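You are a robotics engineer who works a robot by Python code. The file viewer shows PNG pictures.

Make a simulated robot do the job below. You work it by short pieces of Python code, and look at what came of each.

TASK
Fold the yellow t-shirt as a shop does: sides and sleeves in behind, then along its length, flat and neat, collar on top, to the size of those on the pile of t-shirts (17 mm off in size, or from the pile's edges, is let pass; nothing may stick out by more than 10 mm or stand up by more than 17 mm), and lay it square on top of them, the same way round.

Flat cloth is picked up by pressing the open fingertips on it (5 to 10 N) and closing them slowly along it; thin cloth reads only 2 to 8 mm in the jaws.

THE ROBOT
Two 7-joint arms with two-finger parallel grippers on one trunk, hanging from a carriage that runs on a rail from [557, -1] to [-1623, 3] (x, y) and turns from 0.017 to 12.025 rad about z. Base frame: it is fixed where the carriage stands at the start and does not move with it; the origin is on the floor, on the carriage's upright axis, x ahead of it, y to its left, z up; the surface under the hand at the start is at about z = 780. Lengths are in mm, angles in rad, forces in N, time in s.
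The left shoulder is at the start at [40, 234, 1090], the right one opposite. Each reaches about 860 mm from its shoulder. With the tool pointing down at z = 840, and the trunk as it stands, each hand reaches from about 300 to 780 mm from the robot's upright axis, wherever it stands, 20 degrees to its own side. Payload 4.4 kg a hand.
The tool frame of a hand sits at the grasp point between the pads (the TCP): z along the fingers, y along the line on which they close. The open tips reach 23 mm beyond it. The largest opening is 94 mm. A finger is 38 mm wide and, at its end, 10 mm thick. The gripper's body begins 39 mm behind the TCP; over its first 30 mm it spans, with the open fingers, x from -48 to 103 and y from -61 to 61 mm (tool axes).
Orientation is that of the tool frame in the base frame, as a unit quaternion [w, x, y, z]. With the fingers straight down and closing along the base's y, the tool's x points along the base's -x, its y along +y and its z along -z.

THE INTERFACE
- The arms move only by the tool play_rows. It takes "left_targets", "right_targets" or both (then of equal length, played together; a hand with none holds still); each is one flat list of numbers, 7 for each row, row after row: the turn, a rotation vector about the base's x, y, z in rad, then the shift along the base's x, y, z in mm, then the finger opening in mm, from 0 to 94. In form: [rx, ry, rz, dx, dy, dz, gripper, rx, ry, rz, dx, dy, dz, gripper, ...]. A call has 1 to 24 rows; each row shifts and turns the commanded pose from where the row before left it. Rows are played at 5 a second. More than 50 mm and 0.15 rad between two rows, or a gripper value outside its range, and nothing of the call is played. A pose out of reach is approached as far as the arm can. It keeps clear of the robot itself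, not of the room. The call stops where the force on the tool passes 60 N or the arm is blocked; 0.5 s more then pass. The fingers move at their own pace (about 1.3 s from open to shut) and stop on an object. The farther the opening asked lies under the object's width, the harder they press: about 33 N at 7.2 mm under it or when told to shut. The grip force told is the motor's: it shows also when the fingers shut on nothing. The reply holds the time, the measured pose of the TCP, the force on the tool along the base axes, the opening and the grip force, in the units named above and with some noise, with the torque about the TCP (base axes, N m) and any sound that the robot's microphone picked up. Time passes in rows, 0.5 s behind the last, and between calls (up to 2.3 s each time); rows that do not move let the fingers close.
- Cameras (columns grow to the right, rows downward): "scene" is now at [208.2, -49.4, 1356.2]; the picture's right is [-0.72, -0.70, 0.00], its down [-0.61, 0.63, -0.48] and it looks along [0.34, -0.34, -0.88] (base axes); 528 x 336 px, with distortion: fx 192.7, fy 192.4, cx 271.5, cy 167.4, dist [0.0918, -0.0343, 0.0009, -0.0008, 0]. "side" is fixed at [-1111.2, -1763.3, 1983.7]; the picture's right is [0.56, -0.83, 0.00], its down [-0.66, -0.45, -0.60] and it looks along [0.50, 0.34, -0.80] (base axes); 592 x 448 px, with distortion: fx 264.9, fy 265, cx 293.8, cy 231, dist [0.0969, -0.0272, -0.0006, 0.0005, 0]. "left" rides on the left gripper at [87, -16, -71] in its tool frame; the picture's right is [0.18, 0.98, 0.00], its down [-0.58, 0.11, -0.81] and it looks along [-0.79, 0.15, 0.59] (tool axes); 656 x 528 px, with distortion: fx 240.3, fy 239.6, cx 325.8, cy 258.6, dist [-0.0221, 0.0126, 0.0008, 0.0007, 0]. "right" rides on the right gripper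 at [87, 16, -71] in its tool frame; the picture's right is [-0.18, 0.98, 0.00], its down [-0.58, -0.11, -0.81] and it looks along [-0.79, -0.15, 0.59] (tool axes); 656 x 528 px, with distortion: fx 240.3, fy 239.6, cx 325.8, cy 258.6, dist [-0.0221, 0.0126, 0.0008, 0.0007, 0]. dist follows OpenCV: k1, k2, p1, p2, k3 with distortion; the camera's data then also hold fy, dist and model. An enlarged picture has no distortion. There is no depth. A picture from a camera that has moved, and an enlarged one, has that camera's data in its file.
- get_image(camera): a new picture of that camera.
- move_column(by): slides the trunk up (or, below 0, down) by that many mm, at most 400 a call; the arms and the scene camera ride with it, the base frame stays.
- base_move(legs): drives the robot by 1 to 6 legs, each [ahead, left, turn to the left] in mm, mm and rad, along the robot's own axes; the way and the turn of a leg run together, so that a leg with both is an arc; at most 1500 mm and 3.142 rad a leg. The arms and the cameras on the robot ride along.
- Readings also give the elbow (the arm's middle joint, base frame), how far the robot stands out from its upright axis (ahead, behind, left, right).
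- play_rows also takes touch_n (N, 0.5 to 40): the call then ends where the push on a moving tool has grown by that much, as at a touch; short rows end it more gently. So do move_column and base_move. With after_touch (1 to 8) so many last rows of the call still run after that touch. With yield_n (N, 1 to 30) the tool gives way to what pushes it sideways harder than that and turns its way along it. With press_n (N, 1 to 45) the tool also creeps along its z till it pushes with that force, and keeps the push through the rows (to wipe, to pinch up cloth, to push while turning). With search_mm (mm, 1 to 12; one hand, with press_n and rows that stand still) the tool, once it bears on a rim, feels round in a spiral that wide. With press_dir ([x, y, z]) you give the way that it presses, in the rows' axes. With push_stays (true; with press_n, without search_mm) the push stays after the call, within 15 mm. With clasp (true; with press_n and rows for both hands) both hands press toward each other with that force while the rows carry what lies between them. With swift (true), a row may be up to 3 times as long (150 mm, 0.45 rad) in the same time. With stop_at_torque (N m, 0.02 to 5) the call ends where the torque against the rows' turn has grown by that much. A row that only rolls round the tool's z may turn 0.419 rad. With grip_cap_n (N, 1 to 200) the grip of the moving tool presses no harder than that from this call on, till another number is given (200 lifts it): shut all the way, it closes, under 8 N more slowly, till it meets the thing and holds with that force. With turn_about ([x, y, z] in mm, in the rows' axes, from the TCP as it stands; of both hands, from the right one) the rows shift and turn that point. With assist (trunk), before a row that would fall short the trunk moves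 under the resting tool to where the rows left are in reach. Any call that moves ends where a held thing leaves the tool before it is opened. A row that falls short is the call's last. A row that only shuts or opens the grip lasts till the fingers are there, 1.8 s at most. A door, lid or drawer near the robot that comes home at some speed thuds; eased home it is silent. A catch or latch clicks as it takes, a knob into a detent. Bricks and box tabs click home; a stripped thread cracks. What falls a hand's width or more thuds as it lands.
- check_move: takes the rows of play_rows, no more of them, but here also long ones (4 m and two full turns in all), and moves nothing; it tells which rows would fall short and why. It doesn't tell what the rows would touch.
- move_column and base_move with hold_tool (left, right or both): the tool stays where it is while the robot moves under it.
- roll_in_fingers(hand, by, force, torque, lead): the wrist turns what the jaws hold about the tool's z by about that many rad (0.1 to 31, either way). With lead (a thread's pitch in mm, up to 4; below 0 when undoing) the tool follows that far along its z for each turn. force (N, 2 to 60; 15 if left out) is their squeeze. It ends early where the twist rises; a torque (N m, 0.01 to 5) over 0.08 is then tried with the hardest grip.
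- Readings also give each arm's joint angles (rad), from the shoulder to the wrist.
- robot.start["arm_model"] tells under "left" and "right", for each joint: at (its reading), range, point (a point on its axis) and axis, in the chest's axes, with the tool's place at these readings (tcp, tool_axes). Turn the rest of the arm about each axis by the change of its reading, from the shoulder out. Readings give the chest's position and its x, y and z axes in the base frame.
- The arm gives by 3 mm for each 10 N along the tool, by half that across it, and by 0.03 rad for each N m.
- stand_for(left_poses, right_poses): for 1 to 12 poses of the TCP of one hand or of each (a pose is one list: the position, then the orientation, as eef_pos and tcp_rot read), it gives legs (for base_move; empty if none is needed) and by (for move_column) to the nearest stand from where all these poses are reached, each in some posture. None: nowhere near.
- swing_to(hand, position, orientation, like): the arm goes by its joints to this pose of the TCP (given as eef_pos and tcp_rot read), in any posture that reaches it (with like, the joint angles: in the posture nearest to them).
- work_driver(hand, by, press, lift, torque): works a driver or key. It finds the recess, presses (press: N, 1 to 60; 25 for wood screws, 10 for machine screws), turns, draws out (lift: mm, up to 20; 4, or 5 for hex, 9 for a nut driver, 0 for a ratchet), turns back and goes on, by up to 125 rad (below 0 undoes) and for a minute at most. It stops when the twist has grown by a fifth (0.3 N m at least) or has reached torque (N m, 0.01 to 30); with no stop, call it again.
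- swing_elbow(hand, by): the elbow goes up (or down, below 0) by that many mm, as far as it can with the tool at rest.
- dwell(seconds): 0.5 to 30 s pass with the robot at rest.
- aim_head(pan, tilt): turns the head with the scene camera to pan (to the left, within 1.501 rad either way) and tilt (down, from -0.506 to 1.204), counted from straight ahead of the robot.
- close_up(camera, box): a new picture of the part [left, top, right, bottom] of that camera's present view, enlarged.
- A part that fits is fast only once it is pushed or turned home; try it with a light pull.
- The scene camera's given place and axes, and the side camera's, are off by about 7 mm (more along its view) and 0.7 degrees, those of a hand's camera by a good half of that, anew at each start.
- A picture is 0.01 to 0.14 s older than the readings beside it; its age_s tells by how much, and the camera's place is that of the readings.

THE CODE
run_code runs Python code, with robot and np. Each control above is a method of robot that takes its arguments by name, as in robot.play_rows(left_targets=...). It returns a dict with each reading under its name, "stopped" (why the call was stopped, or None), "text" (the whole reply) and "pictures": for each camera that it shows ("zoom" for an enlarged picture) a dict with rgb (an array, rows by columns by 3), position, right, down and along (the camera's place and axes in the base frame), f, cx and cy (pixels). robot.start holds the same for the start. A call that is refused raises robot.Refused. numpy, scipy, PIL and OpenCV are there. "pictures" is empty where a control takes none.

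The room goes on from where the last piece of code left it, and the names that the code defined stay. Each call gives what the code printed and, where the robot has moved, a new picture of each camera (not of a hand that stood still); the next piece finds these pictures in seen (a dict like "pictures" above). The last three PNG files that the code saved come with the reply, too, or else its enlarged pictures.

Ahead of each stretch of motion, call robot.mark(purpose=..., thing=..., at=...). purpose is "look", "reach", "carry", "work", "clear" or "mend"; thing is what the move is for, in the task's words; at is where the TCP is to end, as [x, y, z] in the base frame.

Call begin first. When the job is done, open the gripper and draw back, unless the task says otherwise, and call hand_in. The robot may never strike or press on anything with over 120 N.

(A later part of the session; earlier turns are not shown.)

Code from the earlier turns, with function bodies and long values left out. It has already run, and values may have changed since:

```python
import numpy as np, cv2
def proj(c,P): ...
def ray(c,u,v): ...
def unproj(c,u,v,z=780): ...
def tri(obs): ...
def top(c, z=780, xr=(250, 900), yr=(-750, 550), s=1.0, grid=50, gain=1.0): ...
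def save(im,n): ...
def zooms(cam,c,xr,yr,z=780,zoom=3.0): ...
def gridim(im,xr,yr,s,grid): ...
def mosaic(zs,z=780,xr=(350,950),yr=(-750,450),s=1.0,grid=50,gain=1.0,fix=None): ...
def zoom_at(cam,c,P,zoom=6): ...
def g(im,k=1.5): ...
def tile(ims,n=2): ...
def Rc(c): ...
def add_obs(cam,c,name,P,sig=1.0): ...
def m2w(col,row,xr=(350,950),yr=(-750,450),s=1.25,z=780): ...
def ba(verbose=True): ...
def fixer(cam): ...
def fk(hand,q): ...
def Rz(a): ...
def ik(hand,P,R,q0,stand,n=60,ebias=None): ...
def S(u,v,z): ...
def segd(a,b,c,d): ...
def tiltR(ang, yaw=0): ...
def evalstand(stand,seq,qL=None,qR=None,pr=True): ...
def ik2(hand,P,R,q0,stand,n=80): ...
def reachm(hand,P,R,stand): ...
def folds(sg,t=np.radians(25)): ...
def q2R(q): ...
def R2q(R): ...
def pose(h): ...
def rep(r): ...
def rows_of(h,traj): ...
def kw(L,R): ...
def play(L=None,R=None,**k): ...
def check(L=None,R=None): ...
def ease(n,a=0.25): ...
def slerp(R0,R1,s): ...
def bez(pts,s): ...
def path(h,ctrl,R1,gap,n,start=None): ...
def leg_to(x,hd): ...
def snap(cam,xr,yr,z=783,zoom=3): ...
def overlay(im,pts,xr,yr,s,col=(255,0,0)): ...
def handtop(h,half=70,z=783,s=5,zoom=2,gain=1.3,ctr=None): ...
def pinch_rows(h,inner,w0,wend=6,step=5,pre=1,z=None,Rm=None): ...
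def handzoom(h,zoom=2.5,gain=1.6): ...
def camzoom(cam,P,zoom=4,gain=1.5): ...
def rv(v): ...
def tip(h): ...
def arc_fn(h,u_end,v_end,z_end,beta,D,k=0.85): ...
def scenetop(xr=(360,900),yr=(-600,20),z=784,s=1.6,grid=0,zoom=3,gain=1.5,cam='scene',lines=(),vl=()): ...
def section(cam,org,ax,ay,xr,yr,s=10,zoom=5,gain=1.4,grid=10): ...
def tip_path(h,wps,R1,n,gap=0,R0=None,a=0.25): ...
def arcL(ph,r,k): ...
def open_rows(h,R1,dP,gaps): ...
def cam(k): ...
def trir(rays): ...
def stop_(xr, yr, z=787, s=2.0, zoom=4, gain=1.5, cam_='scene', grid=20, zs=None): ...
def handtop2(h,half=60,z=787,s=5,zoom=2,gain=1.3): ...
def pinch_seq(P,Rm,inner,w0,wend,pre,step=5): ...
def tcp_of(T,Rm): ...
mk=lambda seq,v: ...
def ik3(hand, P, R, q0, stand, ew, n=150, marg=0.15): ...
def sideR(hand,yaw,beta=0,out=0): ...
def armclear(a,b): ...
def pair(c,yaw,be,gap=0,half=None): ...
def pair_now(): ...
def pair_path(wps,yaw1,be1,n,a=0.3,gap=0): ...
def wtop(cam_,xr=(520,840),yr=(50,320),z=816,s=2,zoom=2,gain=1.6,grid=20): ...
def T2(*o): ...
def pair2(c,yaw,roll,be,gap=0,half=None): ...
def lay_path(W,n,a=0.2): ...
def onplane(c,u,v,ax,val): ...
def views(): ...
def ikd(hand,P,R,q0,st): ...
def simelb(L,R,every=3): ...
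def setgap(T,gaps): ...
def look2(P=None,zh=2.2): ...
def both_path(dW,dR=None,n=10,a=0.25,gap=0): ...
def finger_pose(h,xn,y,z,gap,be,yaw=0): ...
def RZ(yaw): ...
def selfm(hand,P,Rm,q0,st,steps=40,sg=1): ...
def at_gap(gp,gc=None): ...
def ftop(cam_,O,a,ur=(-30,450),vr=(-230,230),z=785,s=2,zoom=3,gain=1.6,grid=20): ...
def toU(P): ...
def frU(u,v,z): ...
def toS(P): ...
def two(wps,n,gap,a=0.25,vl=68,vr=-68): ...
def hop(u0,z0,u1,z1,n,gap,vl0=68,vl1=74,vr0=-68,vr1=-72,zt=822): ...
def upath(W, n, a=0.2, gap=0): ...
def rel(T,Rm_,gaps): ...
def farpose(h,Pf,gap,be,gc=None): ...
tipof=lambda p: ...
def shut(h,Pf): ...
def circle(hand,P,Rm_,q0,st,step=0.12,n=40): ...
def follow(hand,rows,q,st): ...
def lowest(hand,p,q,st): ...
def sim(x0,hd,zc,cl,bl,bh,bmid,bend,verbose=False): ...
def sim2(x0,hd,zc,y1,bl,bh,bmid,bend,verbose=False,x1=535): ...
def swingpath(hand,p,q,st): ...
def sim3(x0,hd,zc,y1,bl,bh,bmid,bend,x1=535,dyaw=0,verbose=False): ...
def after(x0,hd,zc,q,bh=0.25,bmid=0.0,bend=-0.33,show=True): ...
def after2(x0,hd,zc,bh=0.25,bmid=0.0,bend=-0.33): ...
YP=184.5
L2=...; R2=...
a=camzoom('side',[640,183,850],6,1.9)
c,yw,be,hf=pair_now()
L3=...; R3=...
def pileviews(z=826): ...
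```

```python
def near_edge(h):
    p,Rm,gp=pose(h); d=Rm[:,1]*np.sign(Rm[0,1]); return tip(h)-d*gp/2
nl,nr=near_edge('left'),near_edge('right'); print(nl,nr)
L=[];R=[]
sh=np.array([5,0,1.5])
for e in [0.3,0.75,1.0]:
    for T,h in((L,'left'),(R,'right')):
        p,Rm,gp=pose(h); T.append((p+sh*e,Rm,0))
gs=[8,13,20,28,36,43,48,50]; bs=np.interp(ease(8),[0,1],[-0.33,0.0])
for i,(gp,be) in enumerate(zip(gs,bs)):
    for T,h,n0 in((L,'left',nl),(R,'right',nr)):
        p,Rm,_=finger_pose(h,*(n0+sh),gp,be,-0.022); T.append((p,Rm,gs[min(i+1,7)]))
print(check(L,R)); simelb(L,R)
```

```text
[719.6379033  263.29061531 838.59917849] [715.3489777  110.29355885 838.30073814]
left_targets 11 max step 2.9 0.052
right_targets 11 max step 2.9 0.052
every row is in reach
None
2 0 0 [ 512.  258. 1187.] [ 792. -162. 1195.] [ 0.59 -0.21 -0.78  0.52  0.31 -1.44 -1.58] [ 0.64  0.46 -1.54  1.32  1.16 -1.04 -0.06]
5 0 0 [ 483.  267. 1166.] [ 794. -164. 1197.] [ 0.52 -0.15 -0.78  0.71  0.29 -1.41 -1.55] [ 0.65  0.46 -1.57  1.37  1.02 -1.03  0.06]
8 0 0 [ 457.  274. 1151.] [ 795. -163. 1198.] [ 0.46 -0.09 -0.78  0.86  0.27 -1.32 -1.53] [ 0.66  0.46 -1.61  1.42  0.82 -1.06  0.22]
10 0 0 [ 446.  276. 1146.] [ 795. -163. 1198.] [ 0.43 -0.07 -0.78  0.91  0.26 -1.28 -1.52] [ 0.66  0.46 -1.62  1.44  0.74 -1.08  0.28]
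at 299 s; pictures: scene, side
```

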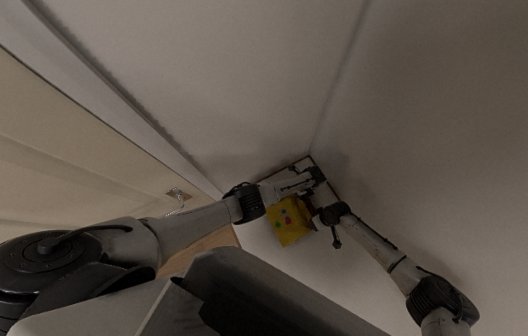

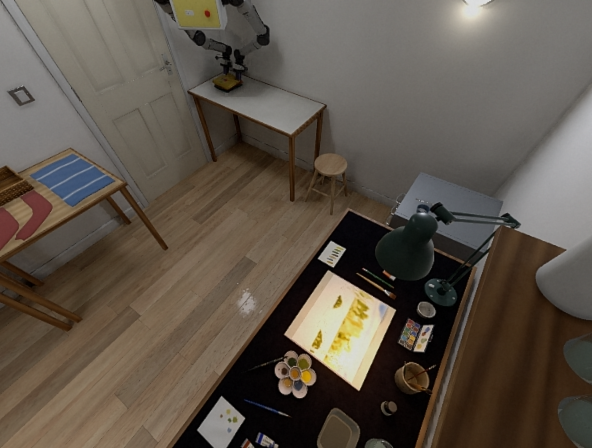

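```python
robot.mark(purpose='carry',thing='yellow t-shirt',at=[float(v) for v in L[-1][0]])
r=play(L,R)
pileviews(830)
```

```text
t 301.7 stopped None base [373.3, -1.4, 0.606] chest [374.5, 0.0, 1474.7]
  left [748.2 263.3 861.8] S [427.3 416.2 861.8] F [0.2, 0.4, 0.9] gap 48.2 grip 0.0 elb [445.0, 276.0, 1146.0] q [ 0.43 -0.07 -0.78  0.91  0.27 -1.28 -1.52]
  right [744.1 108.8 862.2] S [397.9 264.5 862.2] F [-0.5, -0.6, 1.8] gap 51.1 grip 0.0 elb [794.0, -165.0, 1196.0] q [ 0.65  0.47 -1.61  1.45  0.73 -1.09  0.27]
at 302 s; pictures: scene, right, left, side, b.png, a.png
```

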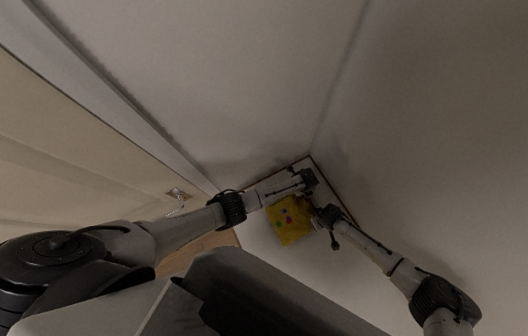

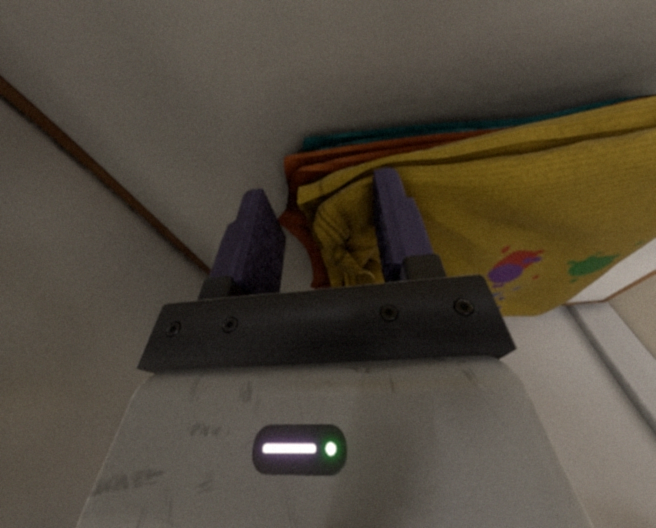

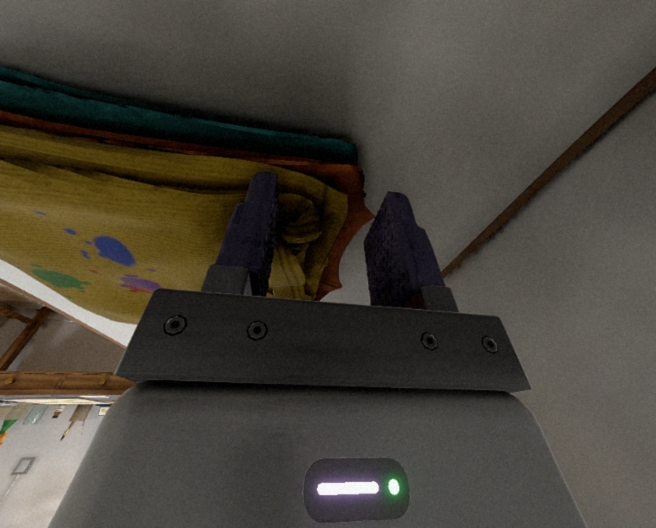

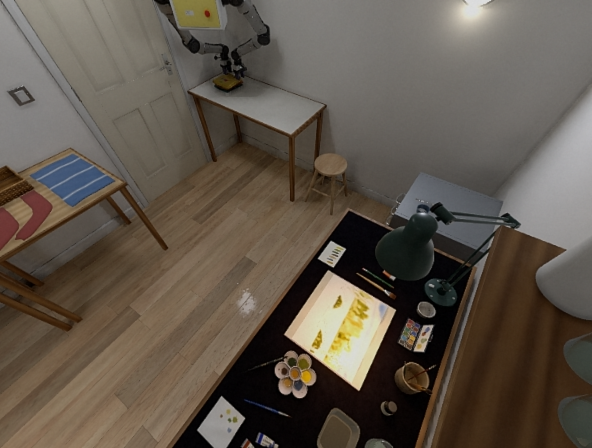

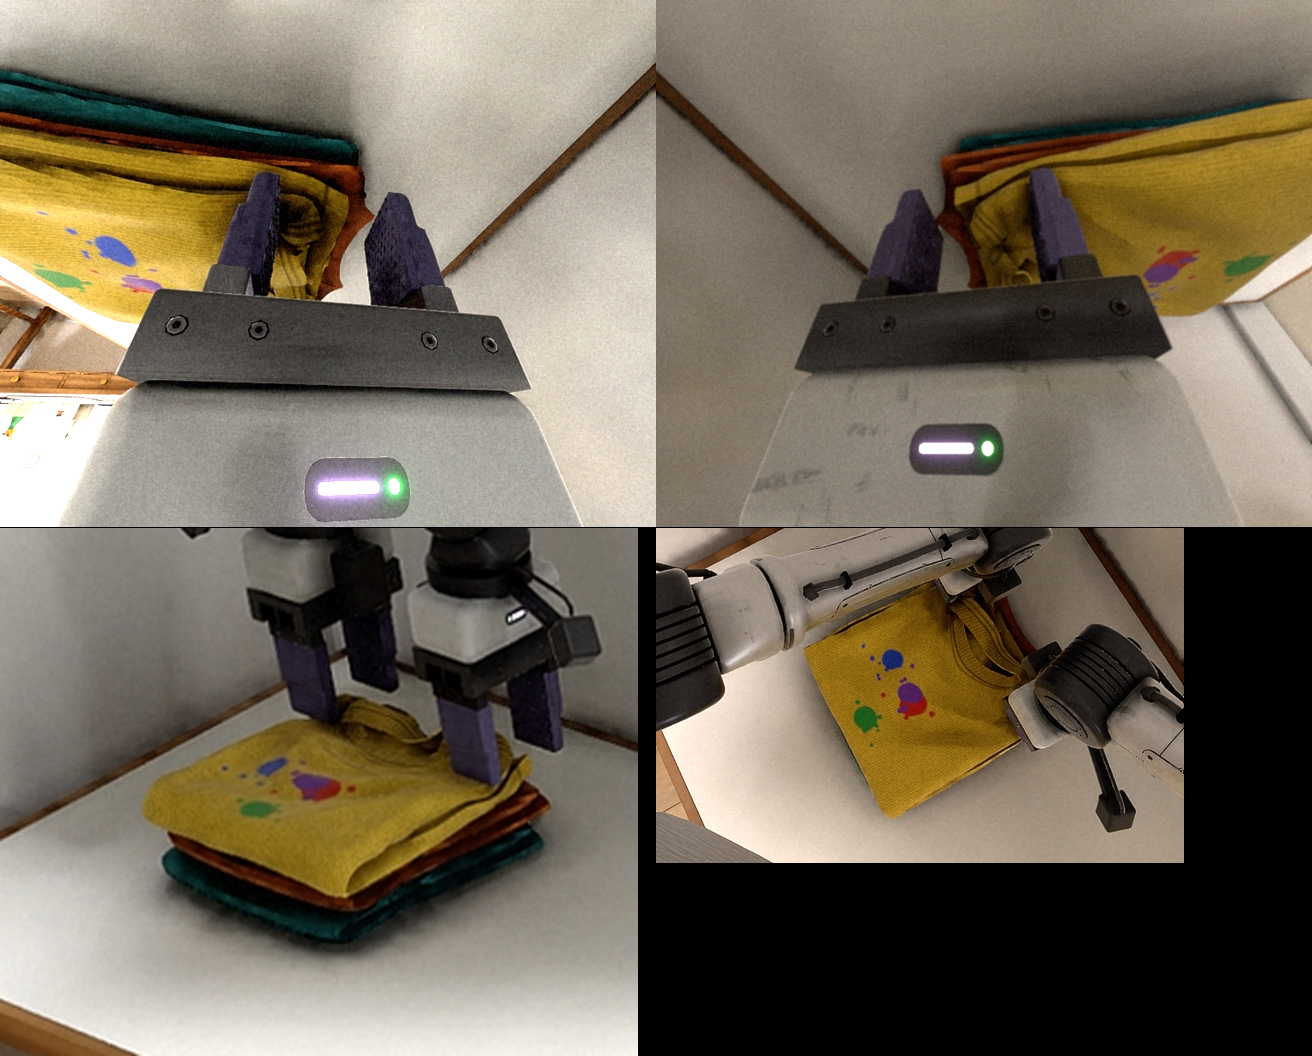

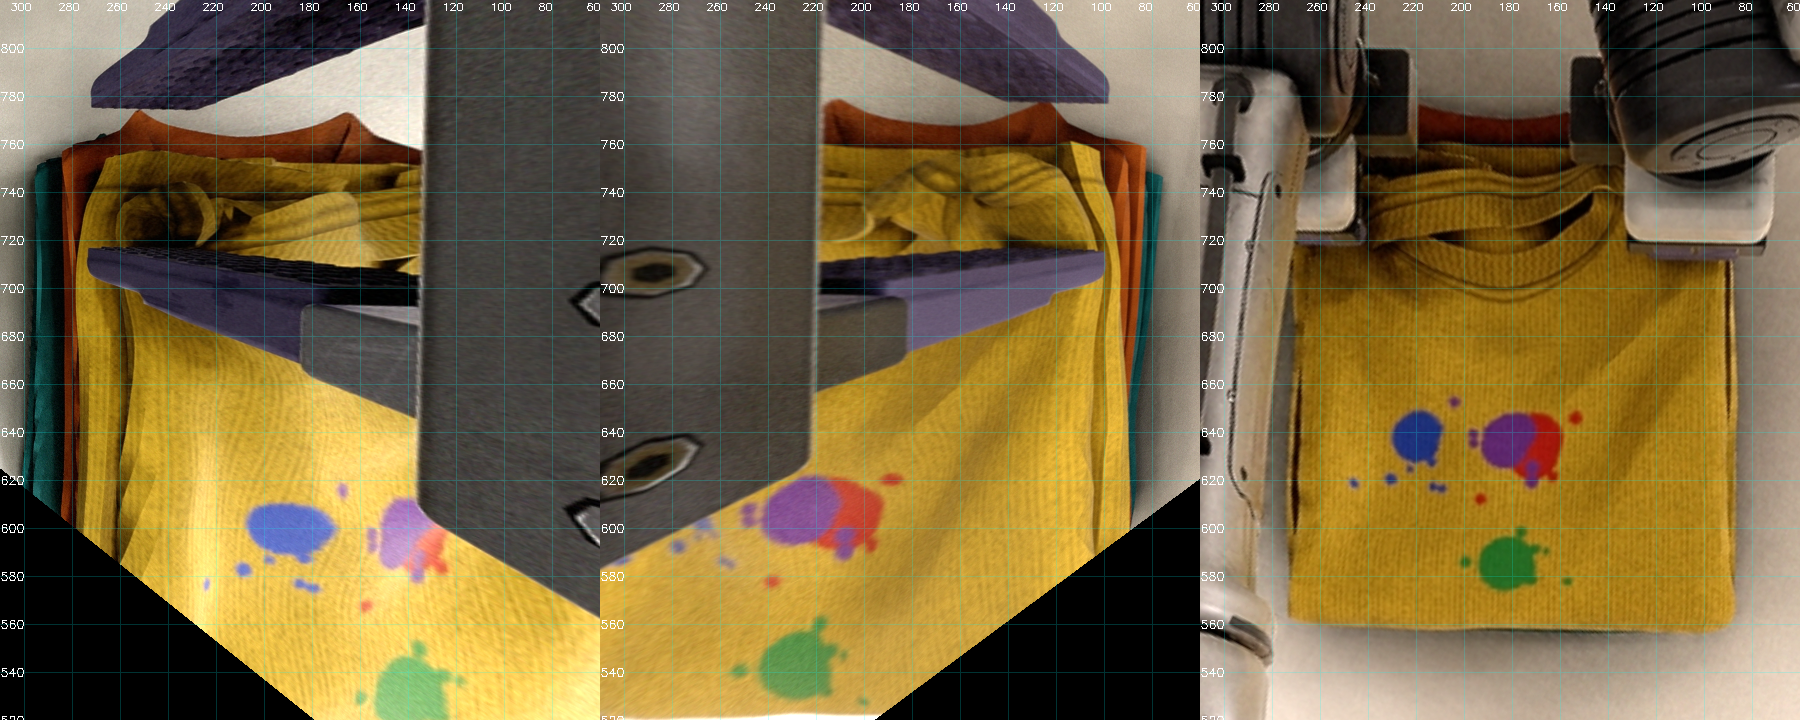

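```python
a=camzoom('left',[738,235,845],3.2,2.6); b=camzoom('right',[738,135,845],3.2,2.4)
c=camzoom('side',[730,183,845],6,2.2); c=cv2.resize(c[160:290,215:385],None,fx=3.85,fy=3.85,interpolation=cv2.INTER_CUBIC)
d=camzoom('scene',[730,183,845],6,2.4); d=cv2.resize(d[60:280,130:400],None,fx=2.4,fy=2.4,interpolation=cv2.INTER_CUBIC)
save(tile([a,b,c,d]),'c.png')
```

```text
at 302 s; pictures: c.png
```

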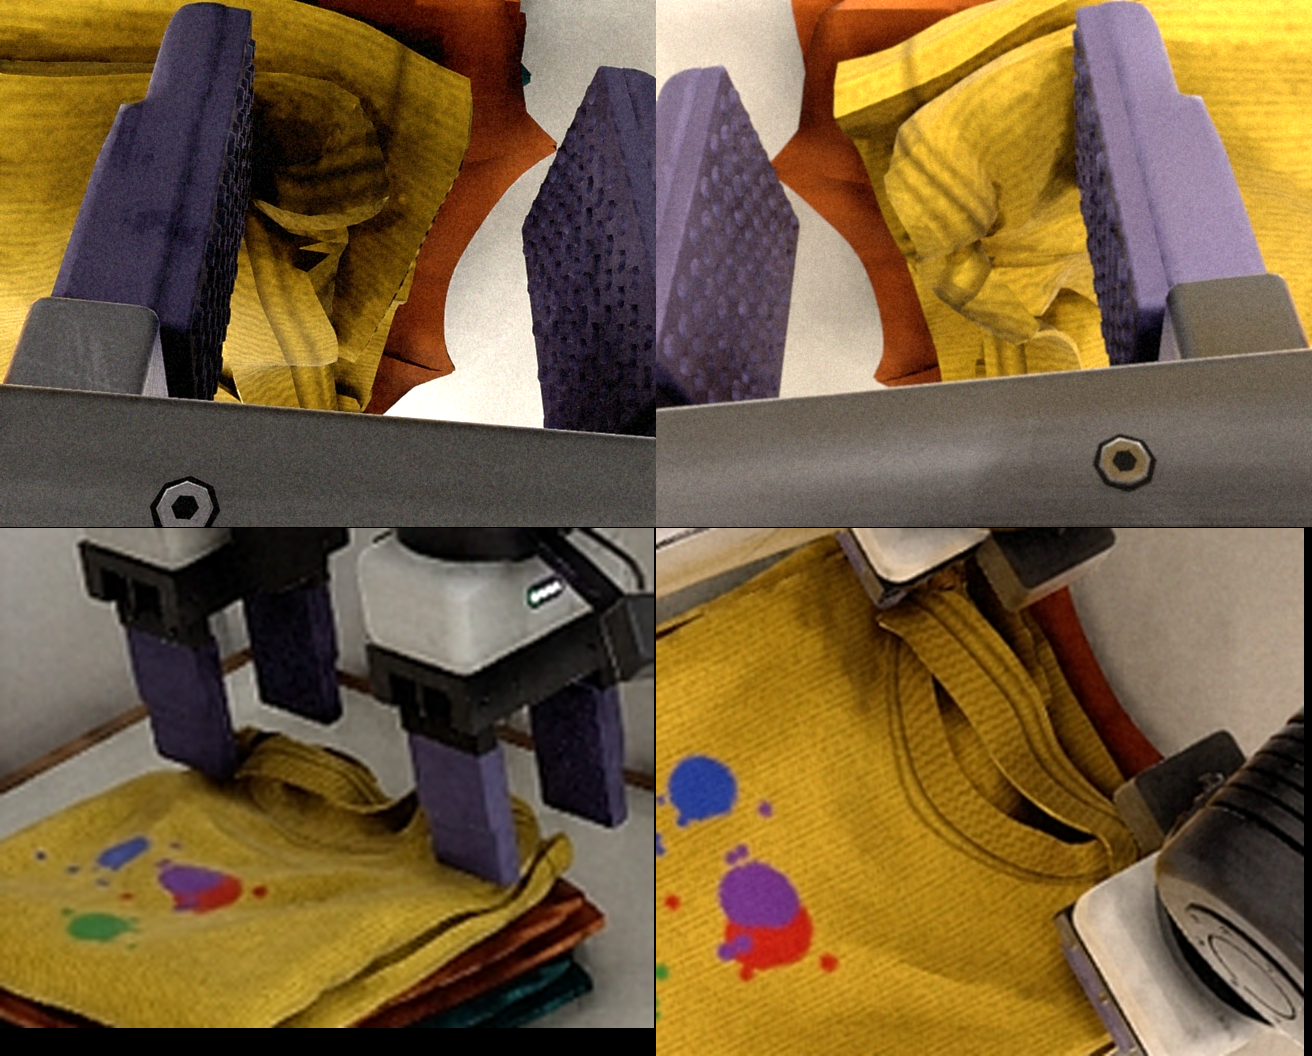

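```python
def zc(camn,P,zoom):
    c=robot.get_image(camera=camn)['pictures'][camn]; return zoom_at(camn,c,P,zoom)
def ray_(c,u,v):
    d=np.array(c['along'])+np.array(c['right'])*(u-c['cx'])/c['f']+np.array(c['down'])*(v-c['cy'])/c['f']; return np.array(c['position'],float),d/np.linalg.norm(d)
def tri_(rs):
    A=sum(np.eye(3)-np.outer(d,d) for o,d in rs); b=sum((np.eye(3)-np.outer(d,d))@o for o,d in rs); p=np.linalg.solve(A,b)
    return p.round(1),[round(float(np.linalg.norm(np.cross(p-o,d))),1) for o,d in rs]
cl=zc('left',[738,235,845],3.2); cr=zc('right',[738,135,845],3.2); cs_=zc('scene',[730,183,845],6)
S_=lambda u,v: ray_(cs_,(u-656)/2.4+130,(v-528)/2.4+60)
print('left tip',tri_([ray_(cl,255,203),S_(878,620)]))
print('right tip',tri_([ray_(cr,995-656,205),S_(1110,862)]), tri_([ray_(cr,985-656,238),S_(1110,862)]))
# print spots: height of the top surface
def blob(c,hue):
    im=cv2.cvtColor(g(c['rgb'],2.0),cv2.COLOR_RGB2HSV); m=(abs(im[...,0].astype(int)-hue)<12)&(im[...,1]>110)&(im[...,2]>40)
    n,lab,st,ce=cv2.connectedComponentsWithStats(m.astype(np.uint8)); k=1+np.argmax(st[1:,4]); return ce[k]
for nm,hue,P in(('blue',113,[635,218,838]),('green',62,[585,182,838])):
    rs=[]
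    for cn in('left','right','scene'):
        try:
            c=zc(cn,P,6); u,v=blob(c,hue); rs.append(ray_(c,u,v))
        except Exception as e: print(cn,e)
    print(nm,tri_(rs),tri_(rs[:2]))
save(tile([g(cl['rgb'],2.6),g(cr['rgb'],2.4)]),'c.png')
```

```text
left tip (array([725.6, 248.9, 844.5]), [2.3, 2.3])
right tip (array([745.6, 147.5, 822.5]), [10.0, 10.0]) (array([746.1, 148. , 830. ]), [7.6, 7.6])
blue (array([637.1, 227.5, 853.6]), [4.2, 11.1, 12.8]) (array([627.9, 224.4, 850.2]), [2.5, 2.5])
green (array([589.8, 189.8, 849.7]), [5.8, 9.1, 9.8]) (array([581.6, 185.5, 847.2]), [3.5, 3.5])
at 302 s; pictures: c.png
```

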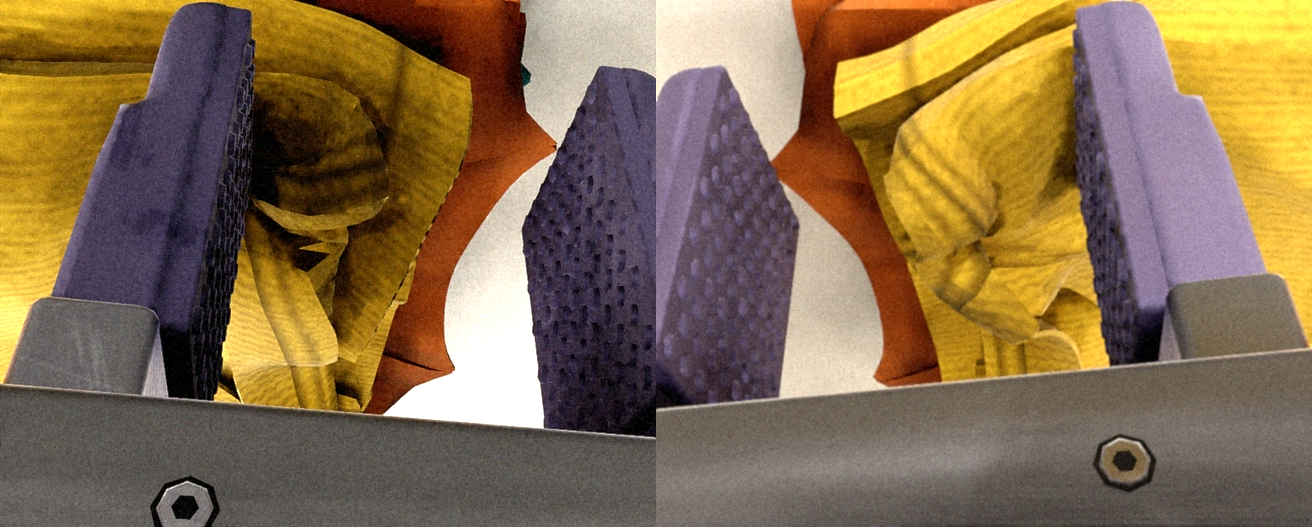

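```python
from scipy.interpolate import PchipInterpolator
def fpath(h,W,n,gap=50,a=0.2,tt=None):
    # W rows: xn,y,z,beta,yaw  (near finger's inner edge); starts from the present pose
    p,Rm,gp=pose(h); d=Rm[:,1]*np.sign(Rm[0,1]); n0=tip(h)-d*gap/2
    W=np.array([list(n0)+[np.arcsin(d[2]),np.arctan2(d[1],d[0])]]+W,float)
    if tt is None:
        tt=np.concatenate([[0],np.cumsum(np.linalg.norm(np.diff(W[:,:3],axis=0),axis=1)**0.75)])
    tt=np.array(tt,float)/tt[-1]
    cs=PchipInterpolator(tt,W)
    return [finger_pose(h,w[0],w[1],w[2],gap,w[3],w[4]) for w in cs(ease(n,a))]
tt=[0,1,2,3,4,5,6]
L=fpath('left',[[715,259,844,.14,-.01],[712,244,844,.28,0],[727,241,843,.3,0],[745,241,850,.3,0],[763,241,850,.3,0],[774,241,838,.28,0]],20,tt=tt)
R=fpath('right',[[718,111,844,.14,-.01],[721,116,846,.28,0],[732,119,846,.3,0],[747,119,848,.3,0],[763,119,848,.3,0],[774,119,838,.28,0]],20,tt=tt)
check(L,R); simelb(L,R,5)
```

```text
left_targets 20 max step 7.6 0.062
right_targets 20 max step 6.1 0.062
every row is in reach
4 0 0 [ 395.  281. 1125.] [ 789. -161. 1193.] [ 0.32  0.02 -0.78  1.15  0.22 -1.2  -1.47] [ 0.65  0.45 -1.65  1.52  0.52 -1.19  0.42]
9 0 0 [ 384.  273. 1120.] [ 787. -152. 1192.] [ 0.28  0.02 -0.79  1.19  0.17 -1.08 -1.43] [ 0.65  0.42 -1.67  1.51  0.39 -1.25  0.49]
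14 0 0 [ 418.  268. 1132.] [ 796. -154. 1200.] [ 0.35 -0.04 -0.79  1.07  0.18 -1.06 -1.45] [ 0.68  0.44 -1.66  1.47  0.43 -1.21  0.44]
19 0 0 [ 443.  262. 1143.] [ 797. -151. 1200.] [ 0.4  -0.1  -0.78  0.93  0.19 -1.01 -1.46] [ 0.69  0.44 -1.65  1.41  0.47 -1.16  0.39]
at 302 s; pictures: scene, side
```

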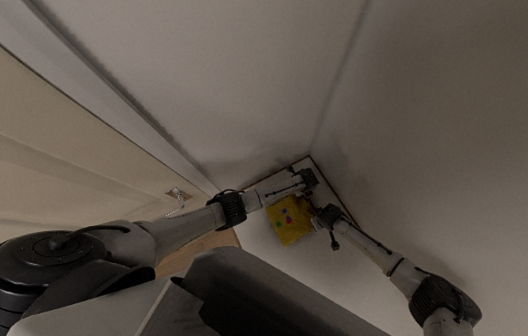

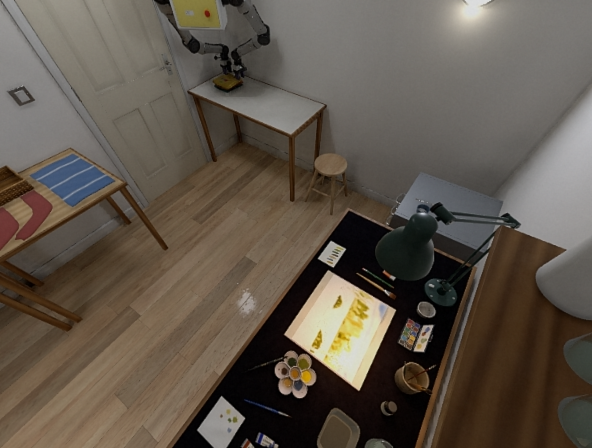

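```python
robot.mark(purpose='work',thing='collar of the yellow t-shirt',at=[float(v) for v in L[-1][0]])
r=play(L[:13],R[:13])
def collarviews(x=745):
    a=camzoom('left',[x,235,845],2.6,2.6); b=camzoom('right',[x,135,845],2.6,2.4)
    c=camzoom('side',[700,183,840],6,2.2); c=cv2.resize(c[140:310,185:405],None,fx=2.98,fy=2.98,interpolation=cv2.INTER_CUBIC)
    d=wtop('scene',xr=(540,810),yr=(50,320),z=835,s=1.95,zoom=5,gain=2.2)
    save(tile([a,b,c,d]),'c.png')
collarviews()
```

```text
t 305.2 stopped None base [373.3, -1.4, 0.606] chest [374.5, -0.1, 1474.9]
  left [764.1 241.  879.5] S [439.4 391.6 879.5] F [1.5, 0.7, 0.8] gap 48.2 grip 0.1 elb [405.0, 271.0, 1127.0] q [ 0.32 -0.02 -0.79  1.13  0.18 -1.08 -1.44]
  right [766.2 118.7 877.4] S [421.3 270.6 877.4] F [-0.9, -0.3, 2.2] gap 51.1 grip 0.0 elb [795.0, -153.0, 1198.0] q [ 0.67  0.44 -1.66  1.49  0.42 -1.23  0.46]
at 305 s; pictures: scene, right, left, side, c.png
```

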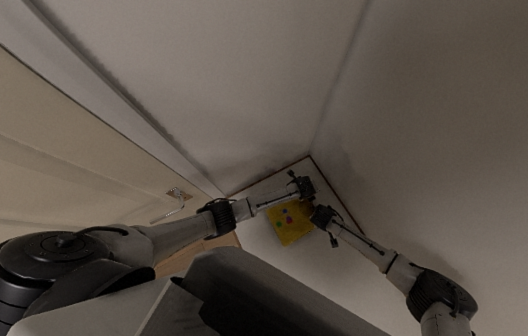

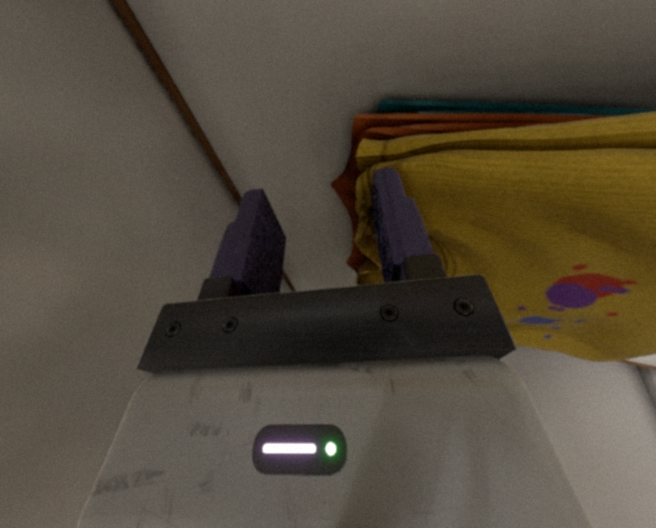

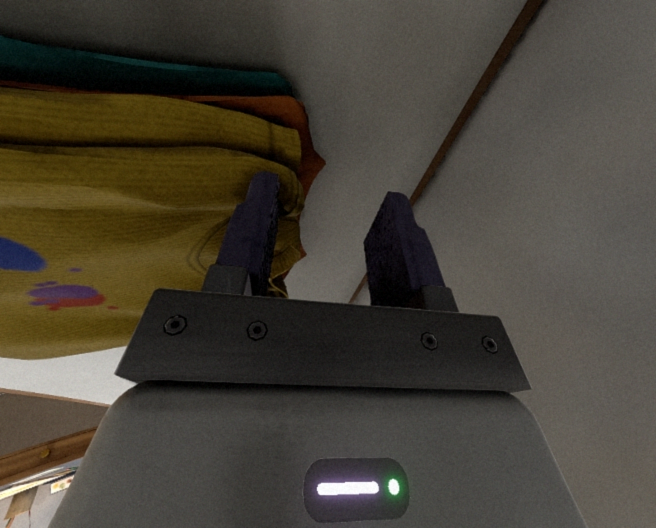

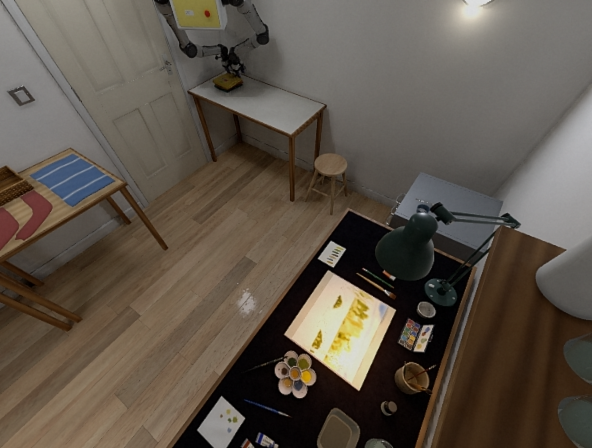

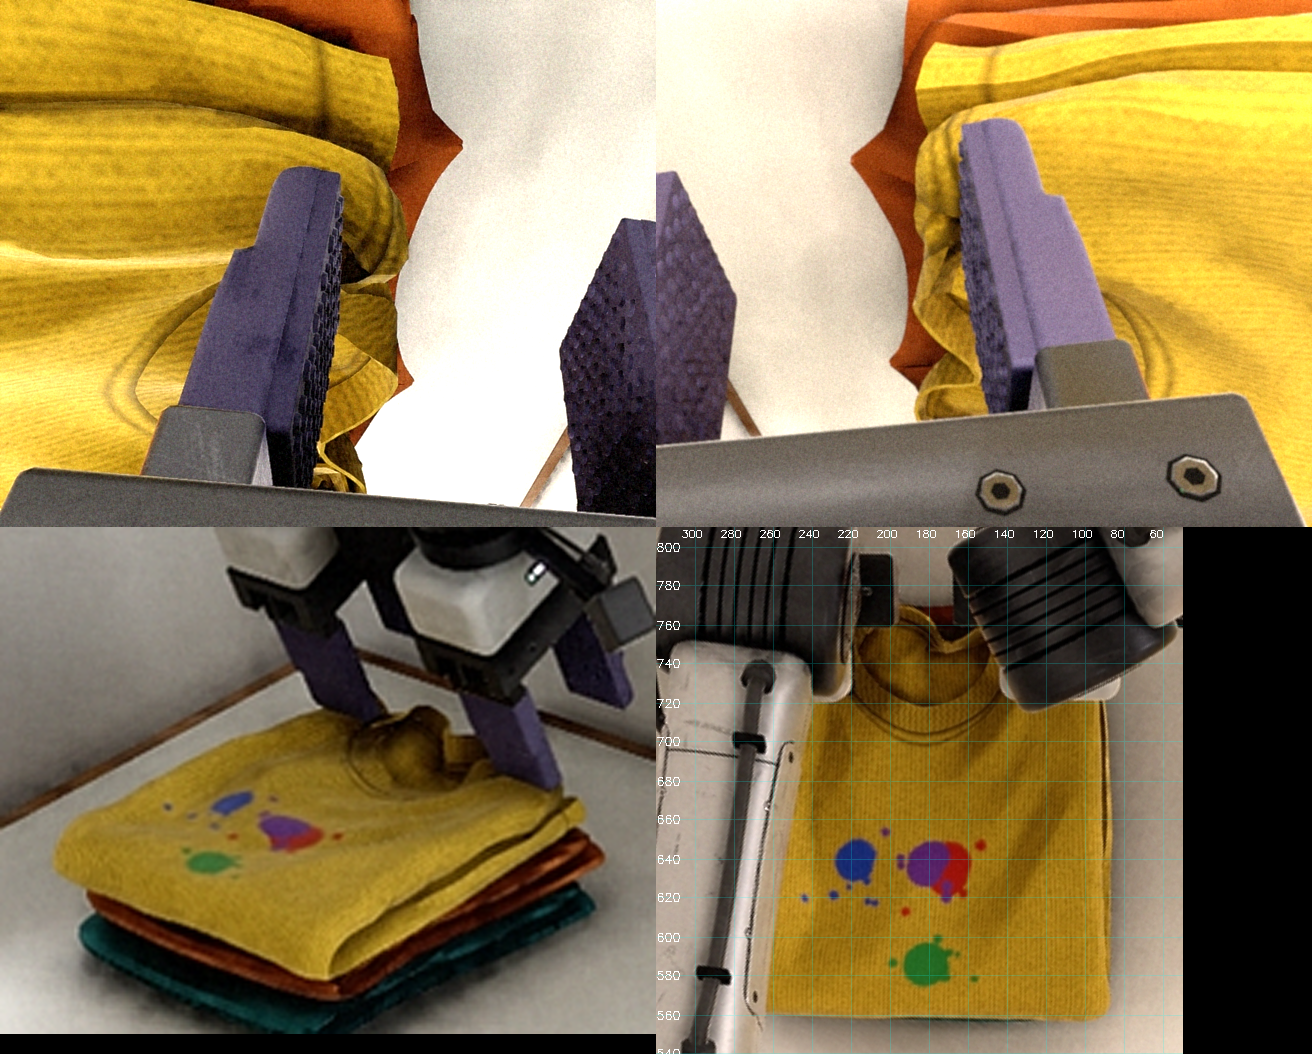

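```python
L=fpath('left',[[764,241,849,.3,0],[779,241,844,.3,0]],8)
R=fpath('right',[[764,120,847,.3,0],[779,120,843,.3,0]],8)
robot.mark(purpose='work',thing='collar of the yellow t-shirt',at=[float(v) for v in L[-1][0]])
r=play(L,R); collarviews(760)
```

```text
t 307.4 stopped None base [373.3, -1.4, 0.606] chest [374.5, 0.0, 1474.9]
  left [795.8 241.  873.6] S [470.6 386.4 873.6] F [0.3, -1.0, 0.0] gap 48.2 grip 0.1 elb [442.0, 264.0, 1143.0] q [ 0.4  -0.09 -0.79  0.95  0.2  -1.   -1.46]
  right [795.9 120.3 872.1] S [450.9 267.3 872.1] F [-3.1, 0.0, 1.7] gap 51.1 grip 0.0 elb [799.0, -151.0, 1202.0] q [ 0.69  0.44 -1.65  1.42  0.44 -1.18  0.41]
at 307 s; pictures: scene, right, left, side, c.png
```

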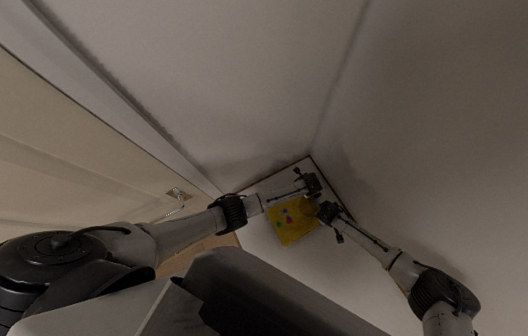

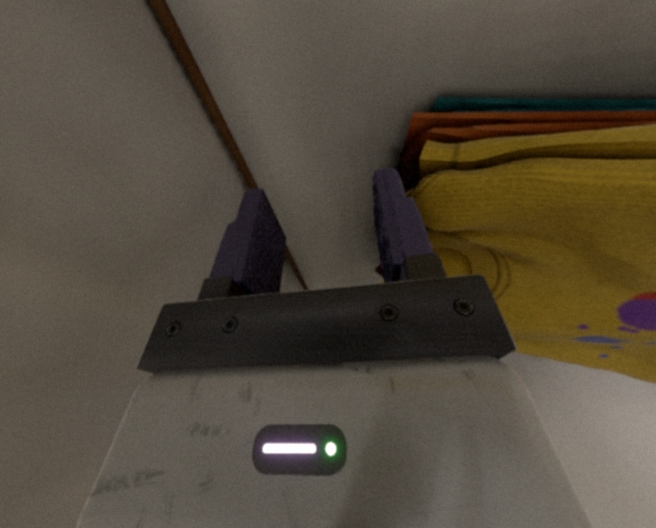

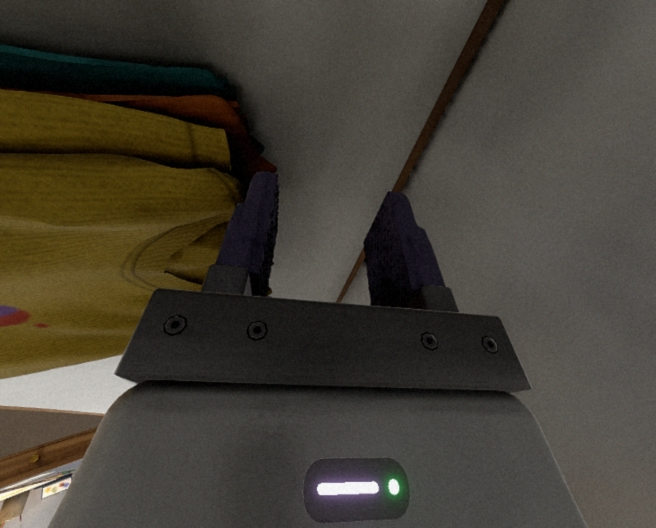

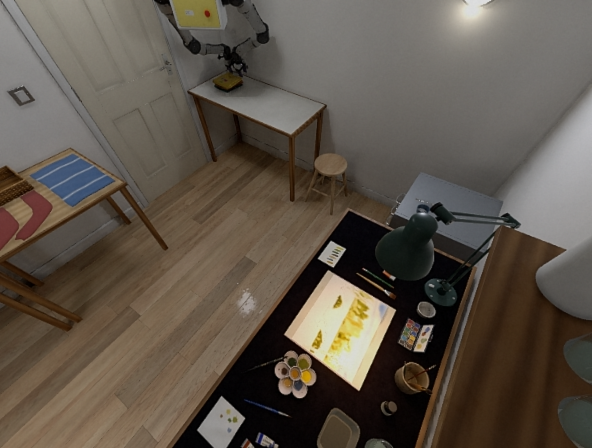

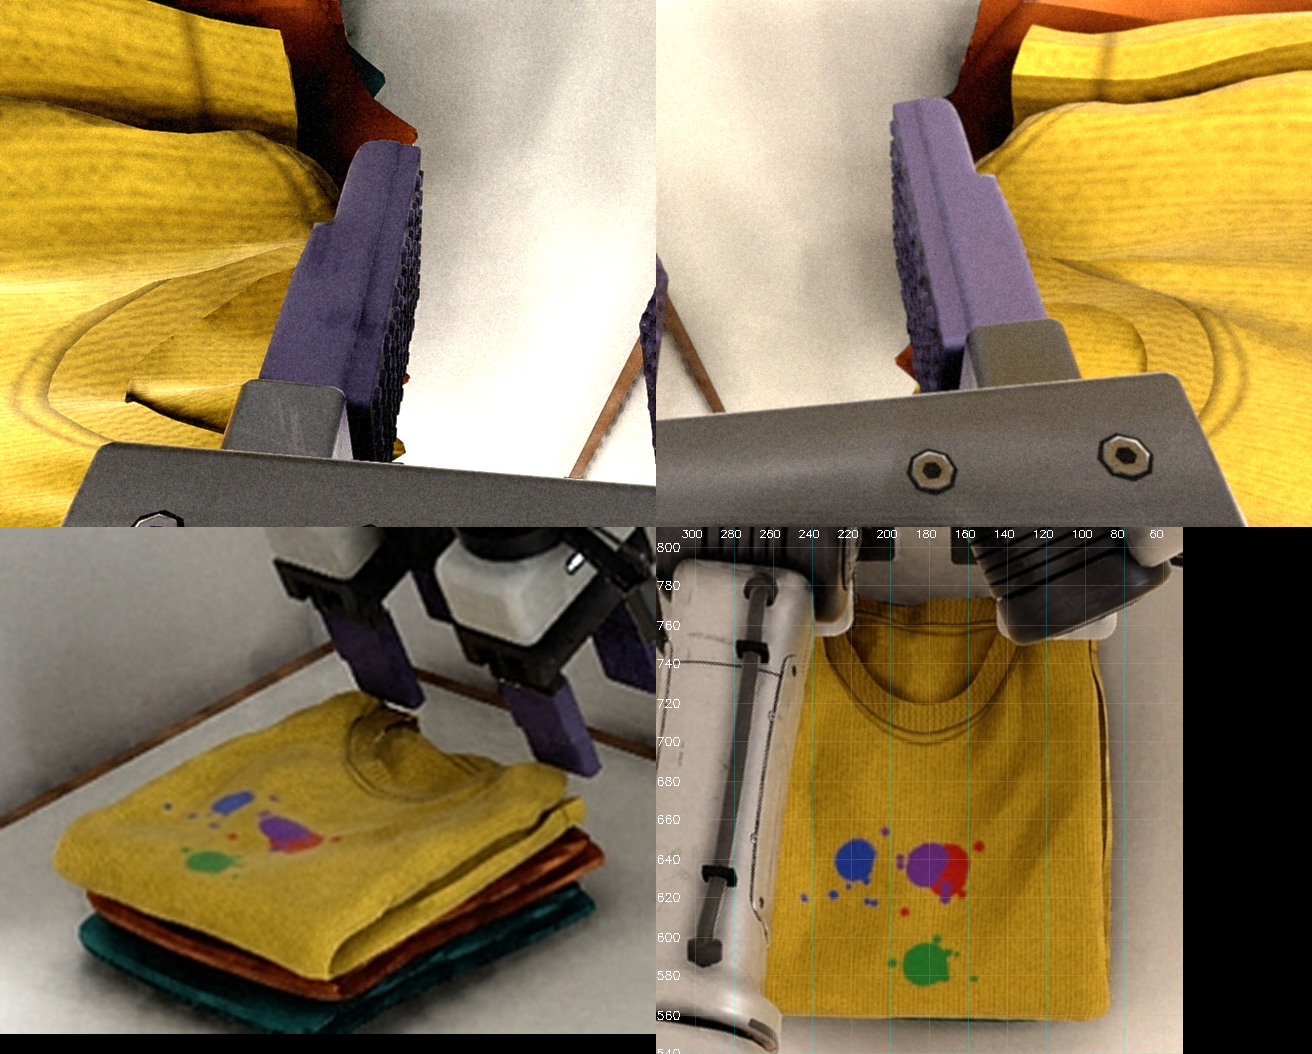

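```python
for nm,hue,P in(('blue',113,[630,222,845]),('green',62,[583,184,845]),('purple',140,[630,184,845])):
    rs=[]
    for cn in('left','right'):
        try:
            c=zc(cn,P,5); u,v=blob(c,hue); rs.append(ray_(c,u,v))
        except Exception as e: print(cn,e)
    if len(rs)==2: print(nm,tri_(rs))
save(tile([handzoom('left',1.0,2.4),handzoom('right',1.0,2.0)]),'c.png')
```

```text
left attempt to get argmax of an empty sequence
left attempt to get argmax of an empty sequence
right attempt to get argmax of an empty sequence
purple (array([636.7, 185. , 842.5]), [1.3, 1.3])
at 307 s; pictures: c.png
```

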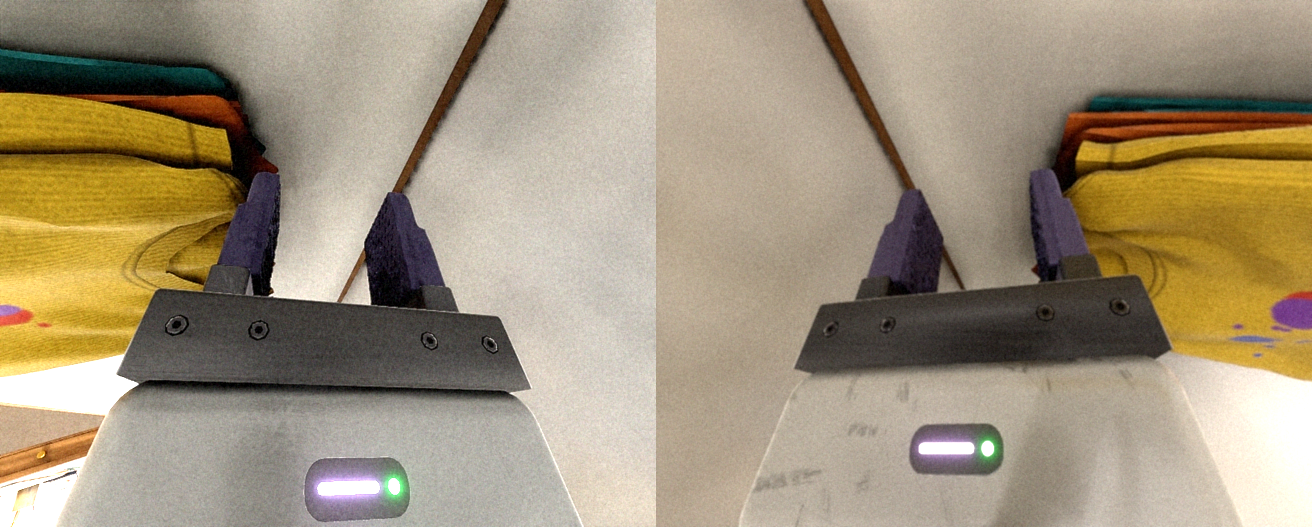

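```python
def cpath(h,W,n,gaps,a=0.2,tt=None,out=0):
    # W rows: x,y,z (middle between the tips), beta, yaw
    p,Rm,gp=pose(h); d=Rm[:,1]*np.sign(Rm[0,1])
    W=np.array([list(tip(h))+[np.arcsin(d[2]),np.arctan2(d[1],d[0])]]+W,float)
    if tt is None: tt=np.concatenate([[0],np.cumsum(np.linalg.norm(np.diff(W[:,:3],axis=0),axis=1)**0.75)])
    tt=np.array(tt,float)/tt[-1]; cs=PchipInterpolator(tt,W); o=[]
    for i,w in enumerate(cs(ease(n,a))):
        Rm=sideR(h,w[4],w[3]); o.append((tcp_of(w[:3],Rm),Rm,gaps[min(i,len(gaps)-1)]))
    return o
gs=[50,50,56,64,72,80,80]
L=cpath('left',[[790,243,880,.22,0],[698,254,885,0,0]],10,gs)
R=cpath('right',[[790,119,880,.22,0],[698,114,885,0,0]],10,gs)
check(L,R); simelb(L,R,5)
robot.mark(purpose='reach',thing='yellow t-shirt',at=[float(v) for v in L[-1][0]])
r=play(L,R); pileviews(836)
```

```text
left_targets 10 max step 18.8 0.04
right_targets 10 max step 18.9 0.04
every row is in reach
4 0 0 [ 427.  276. 1137.] [ 811. -166. 1213.] [ 0.38 -0.04 -0.79  1.13  0.22 -1.28 -1.45] [ 0.71  0.49 -1.62  1.57  0.6  -1.22  0.36]
9 0 0 [ 377.  290. 1121.] [ 796. -170. 1199.] [ 0.29  0.07 -0.79  1.34  0.25 -1.51 -1.43] [ 0.65  0.48 -1.61  1.66  0.68 -1.24  0.4 ]
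t 309.9 stopped None base [373.3, -1.4, 0.606] chest [374.6, -0.1, 1475.2]
  left [697.9 253.5 907.9] S [376.1 414.8 907.9] F [-0.2, -0.3, 0.3] gap 79.7 grip 0.0 elb [376.0, 286.0, 1121.0] q [ 0.28  0.06 -0.78  1.34  0.23 -1.5  -1.44]
  right [696.9 113.7 907.9] S [352.2 277.1 907.9] F [3.0, 0.2, 1.7] gap 79.9 grip 0.1 elb [797.0, -169.0, 1199.0] q [ 0.65  0.48 -1.62  1.66  0.68 -1.24  0.4 ]
at 310 s; pictures: scene, right, left, side, b.png, a.png
```

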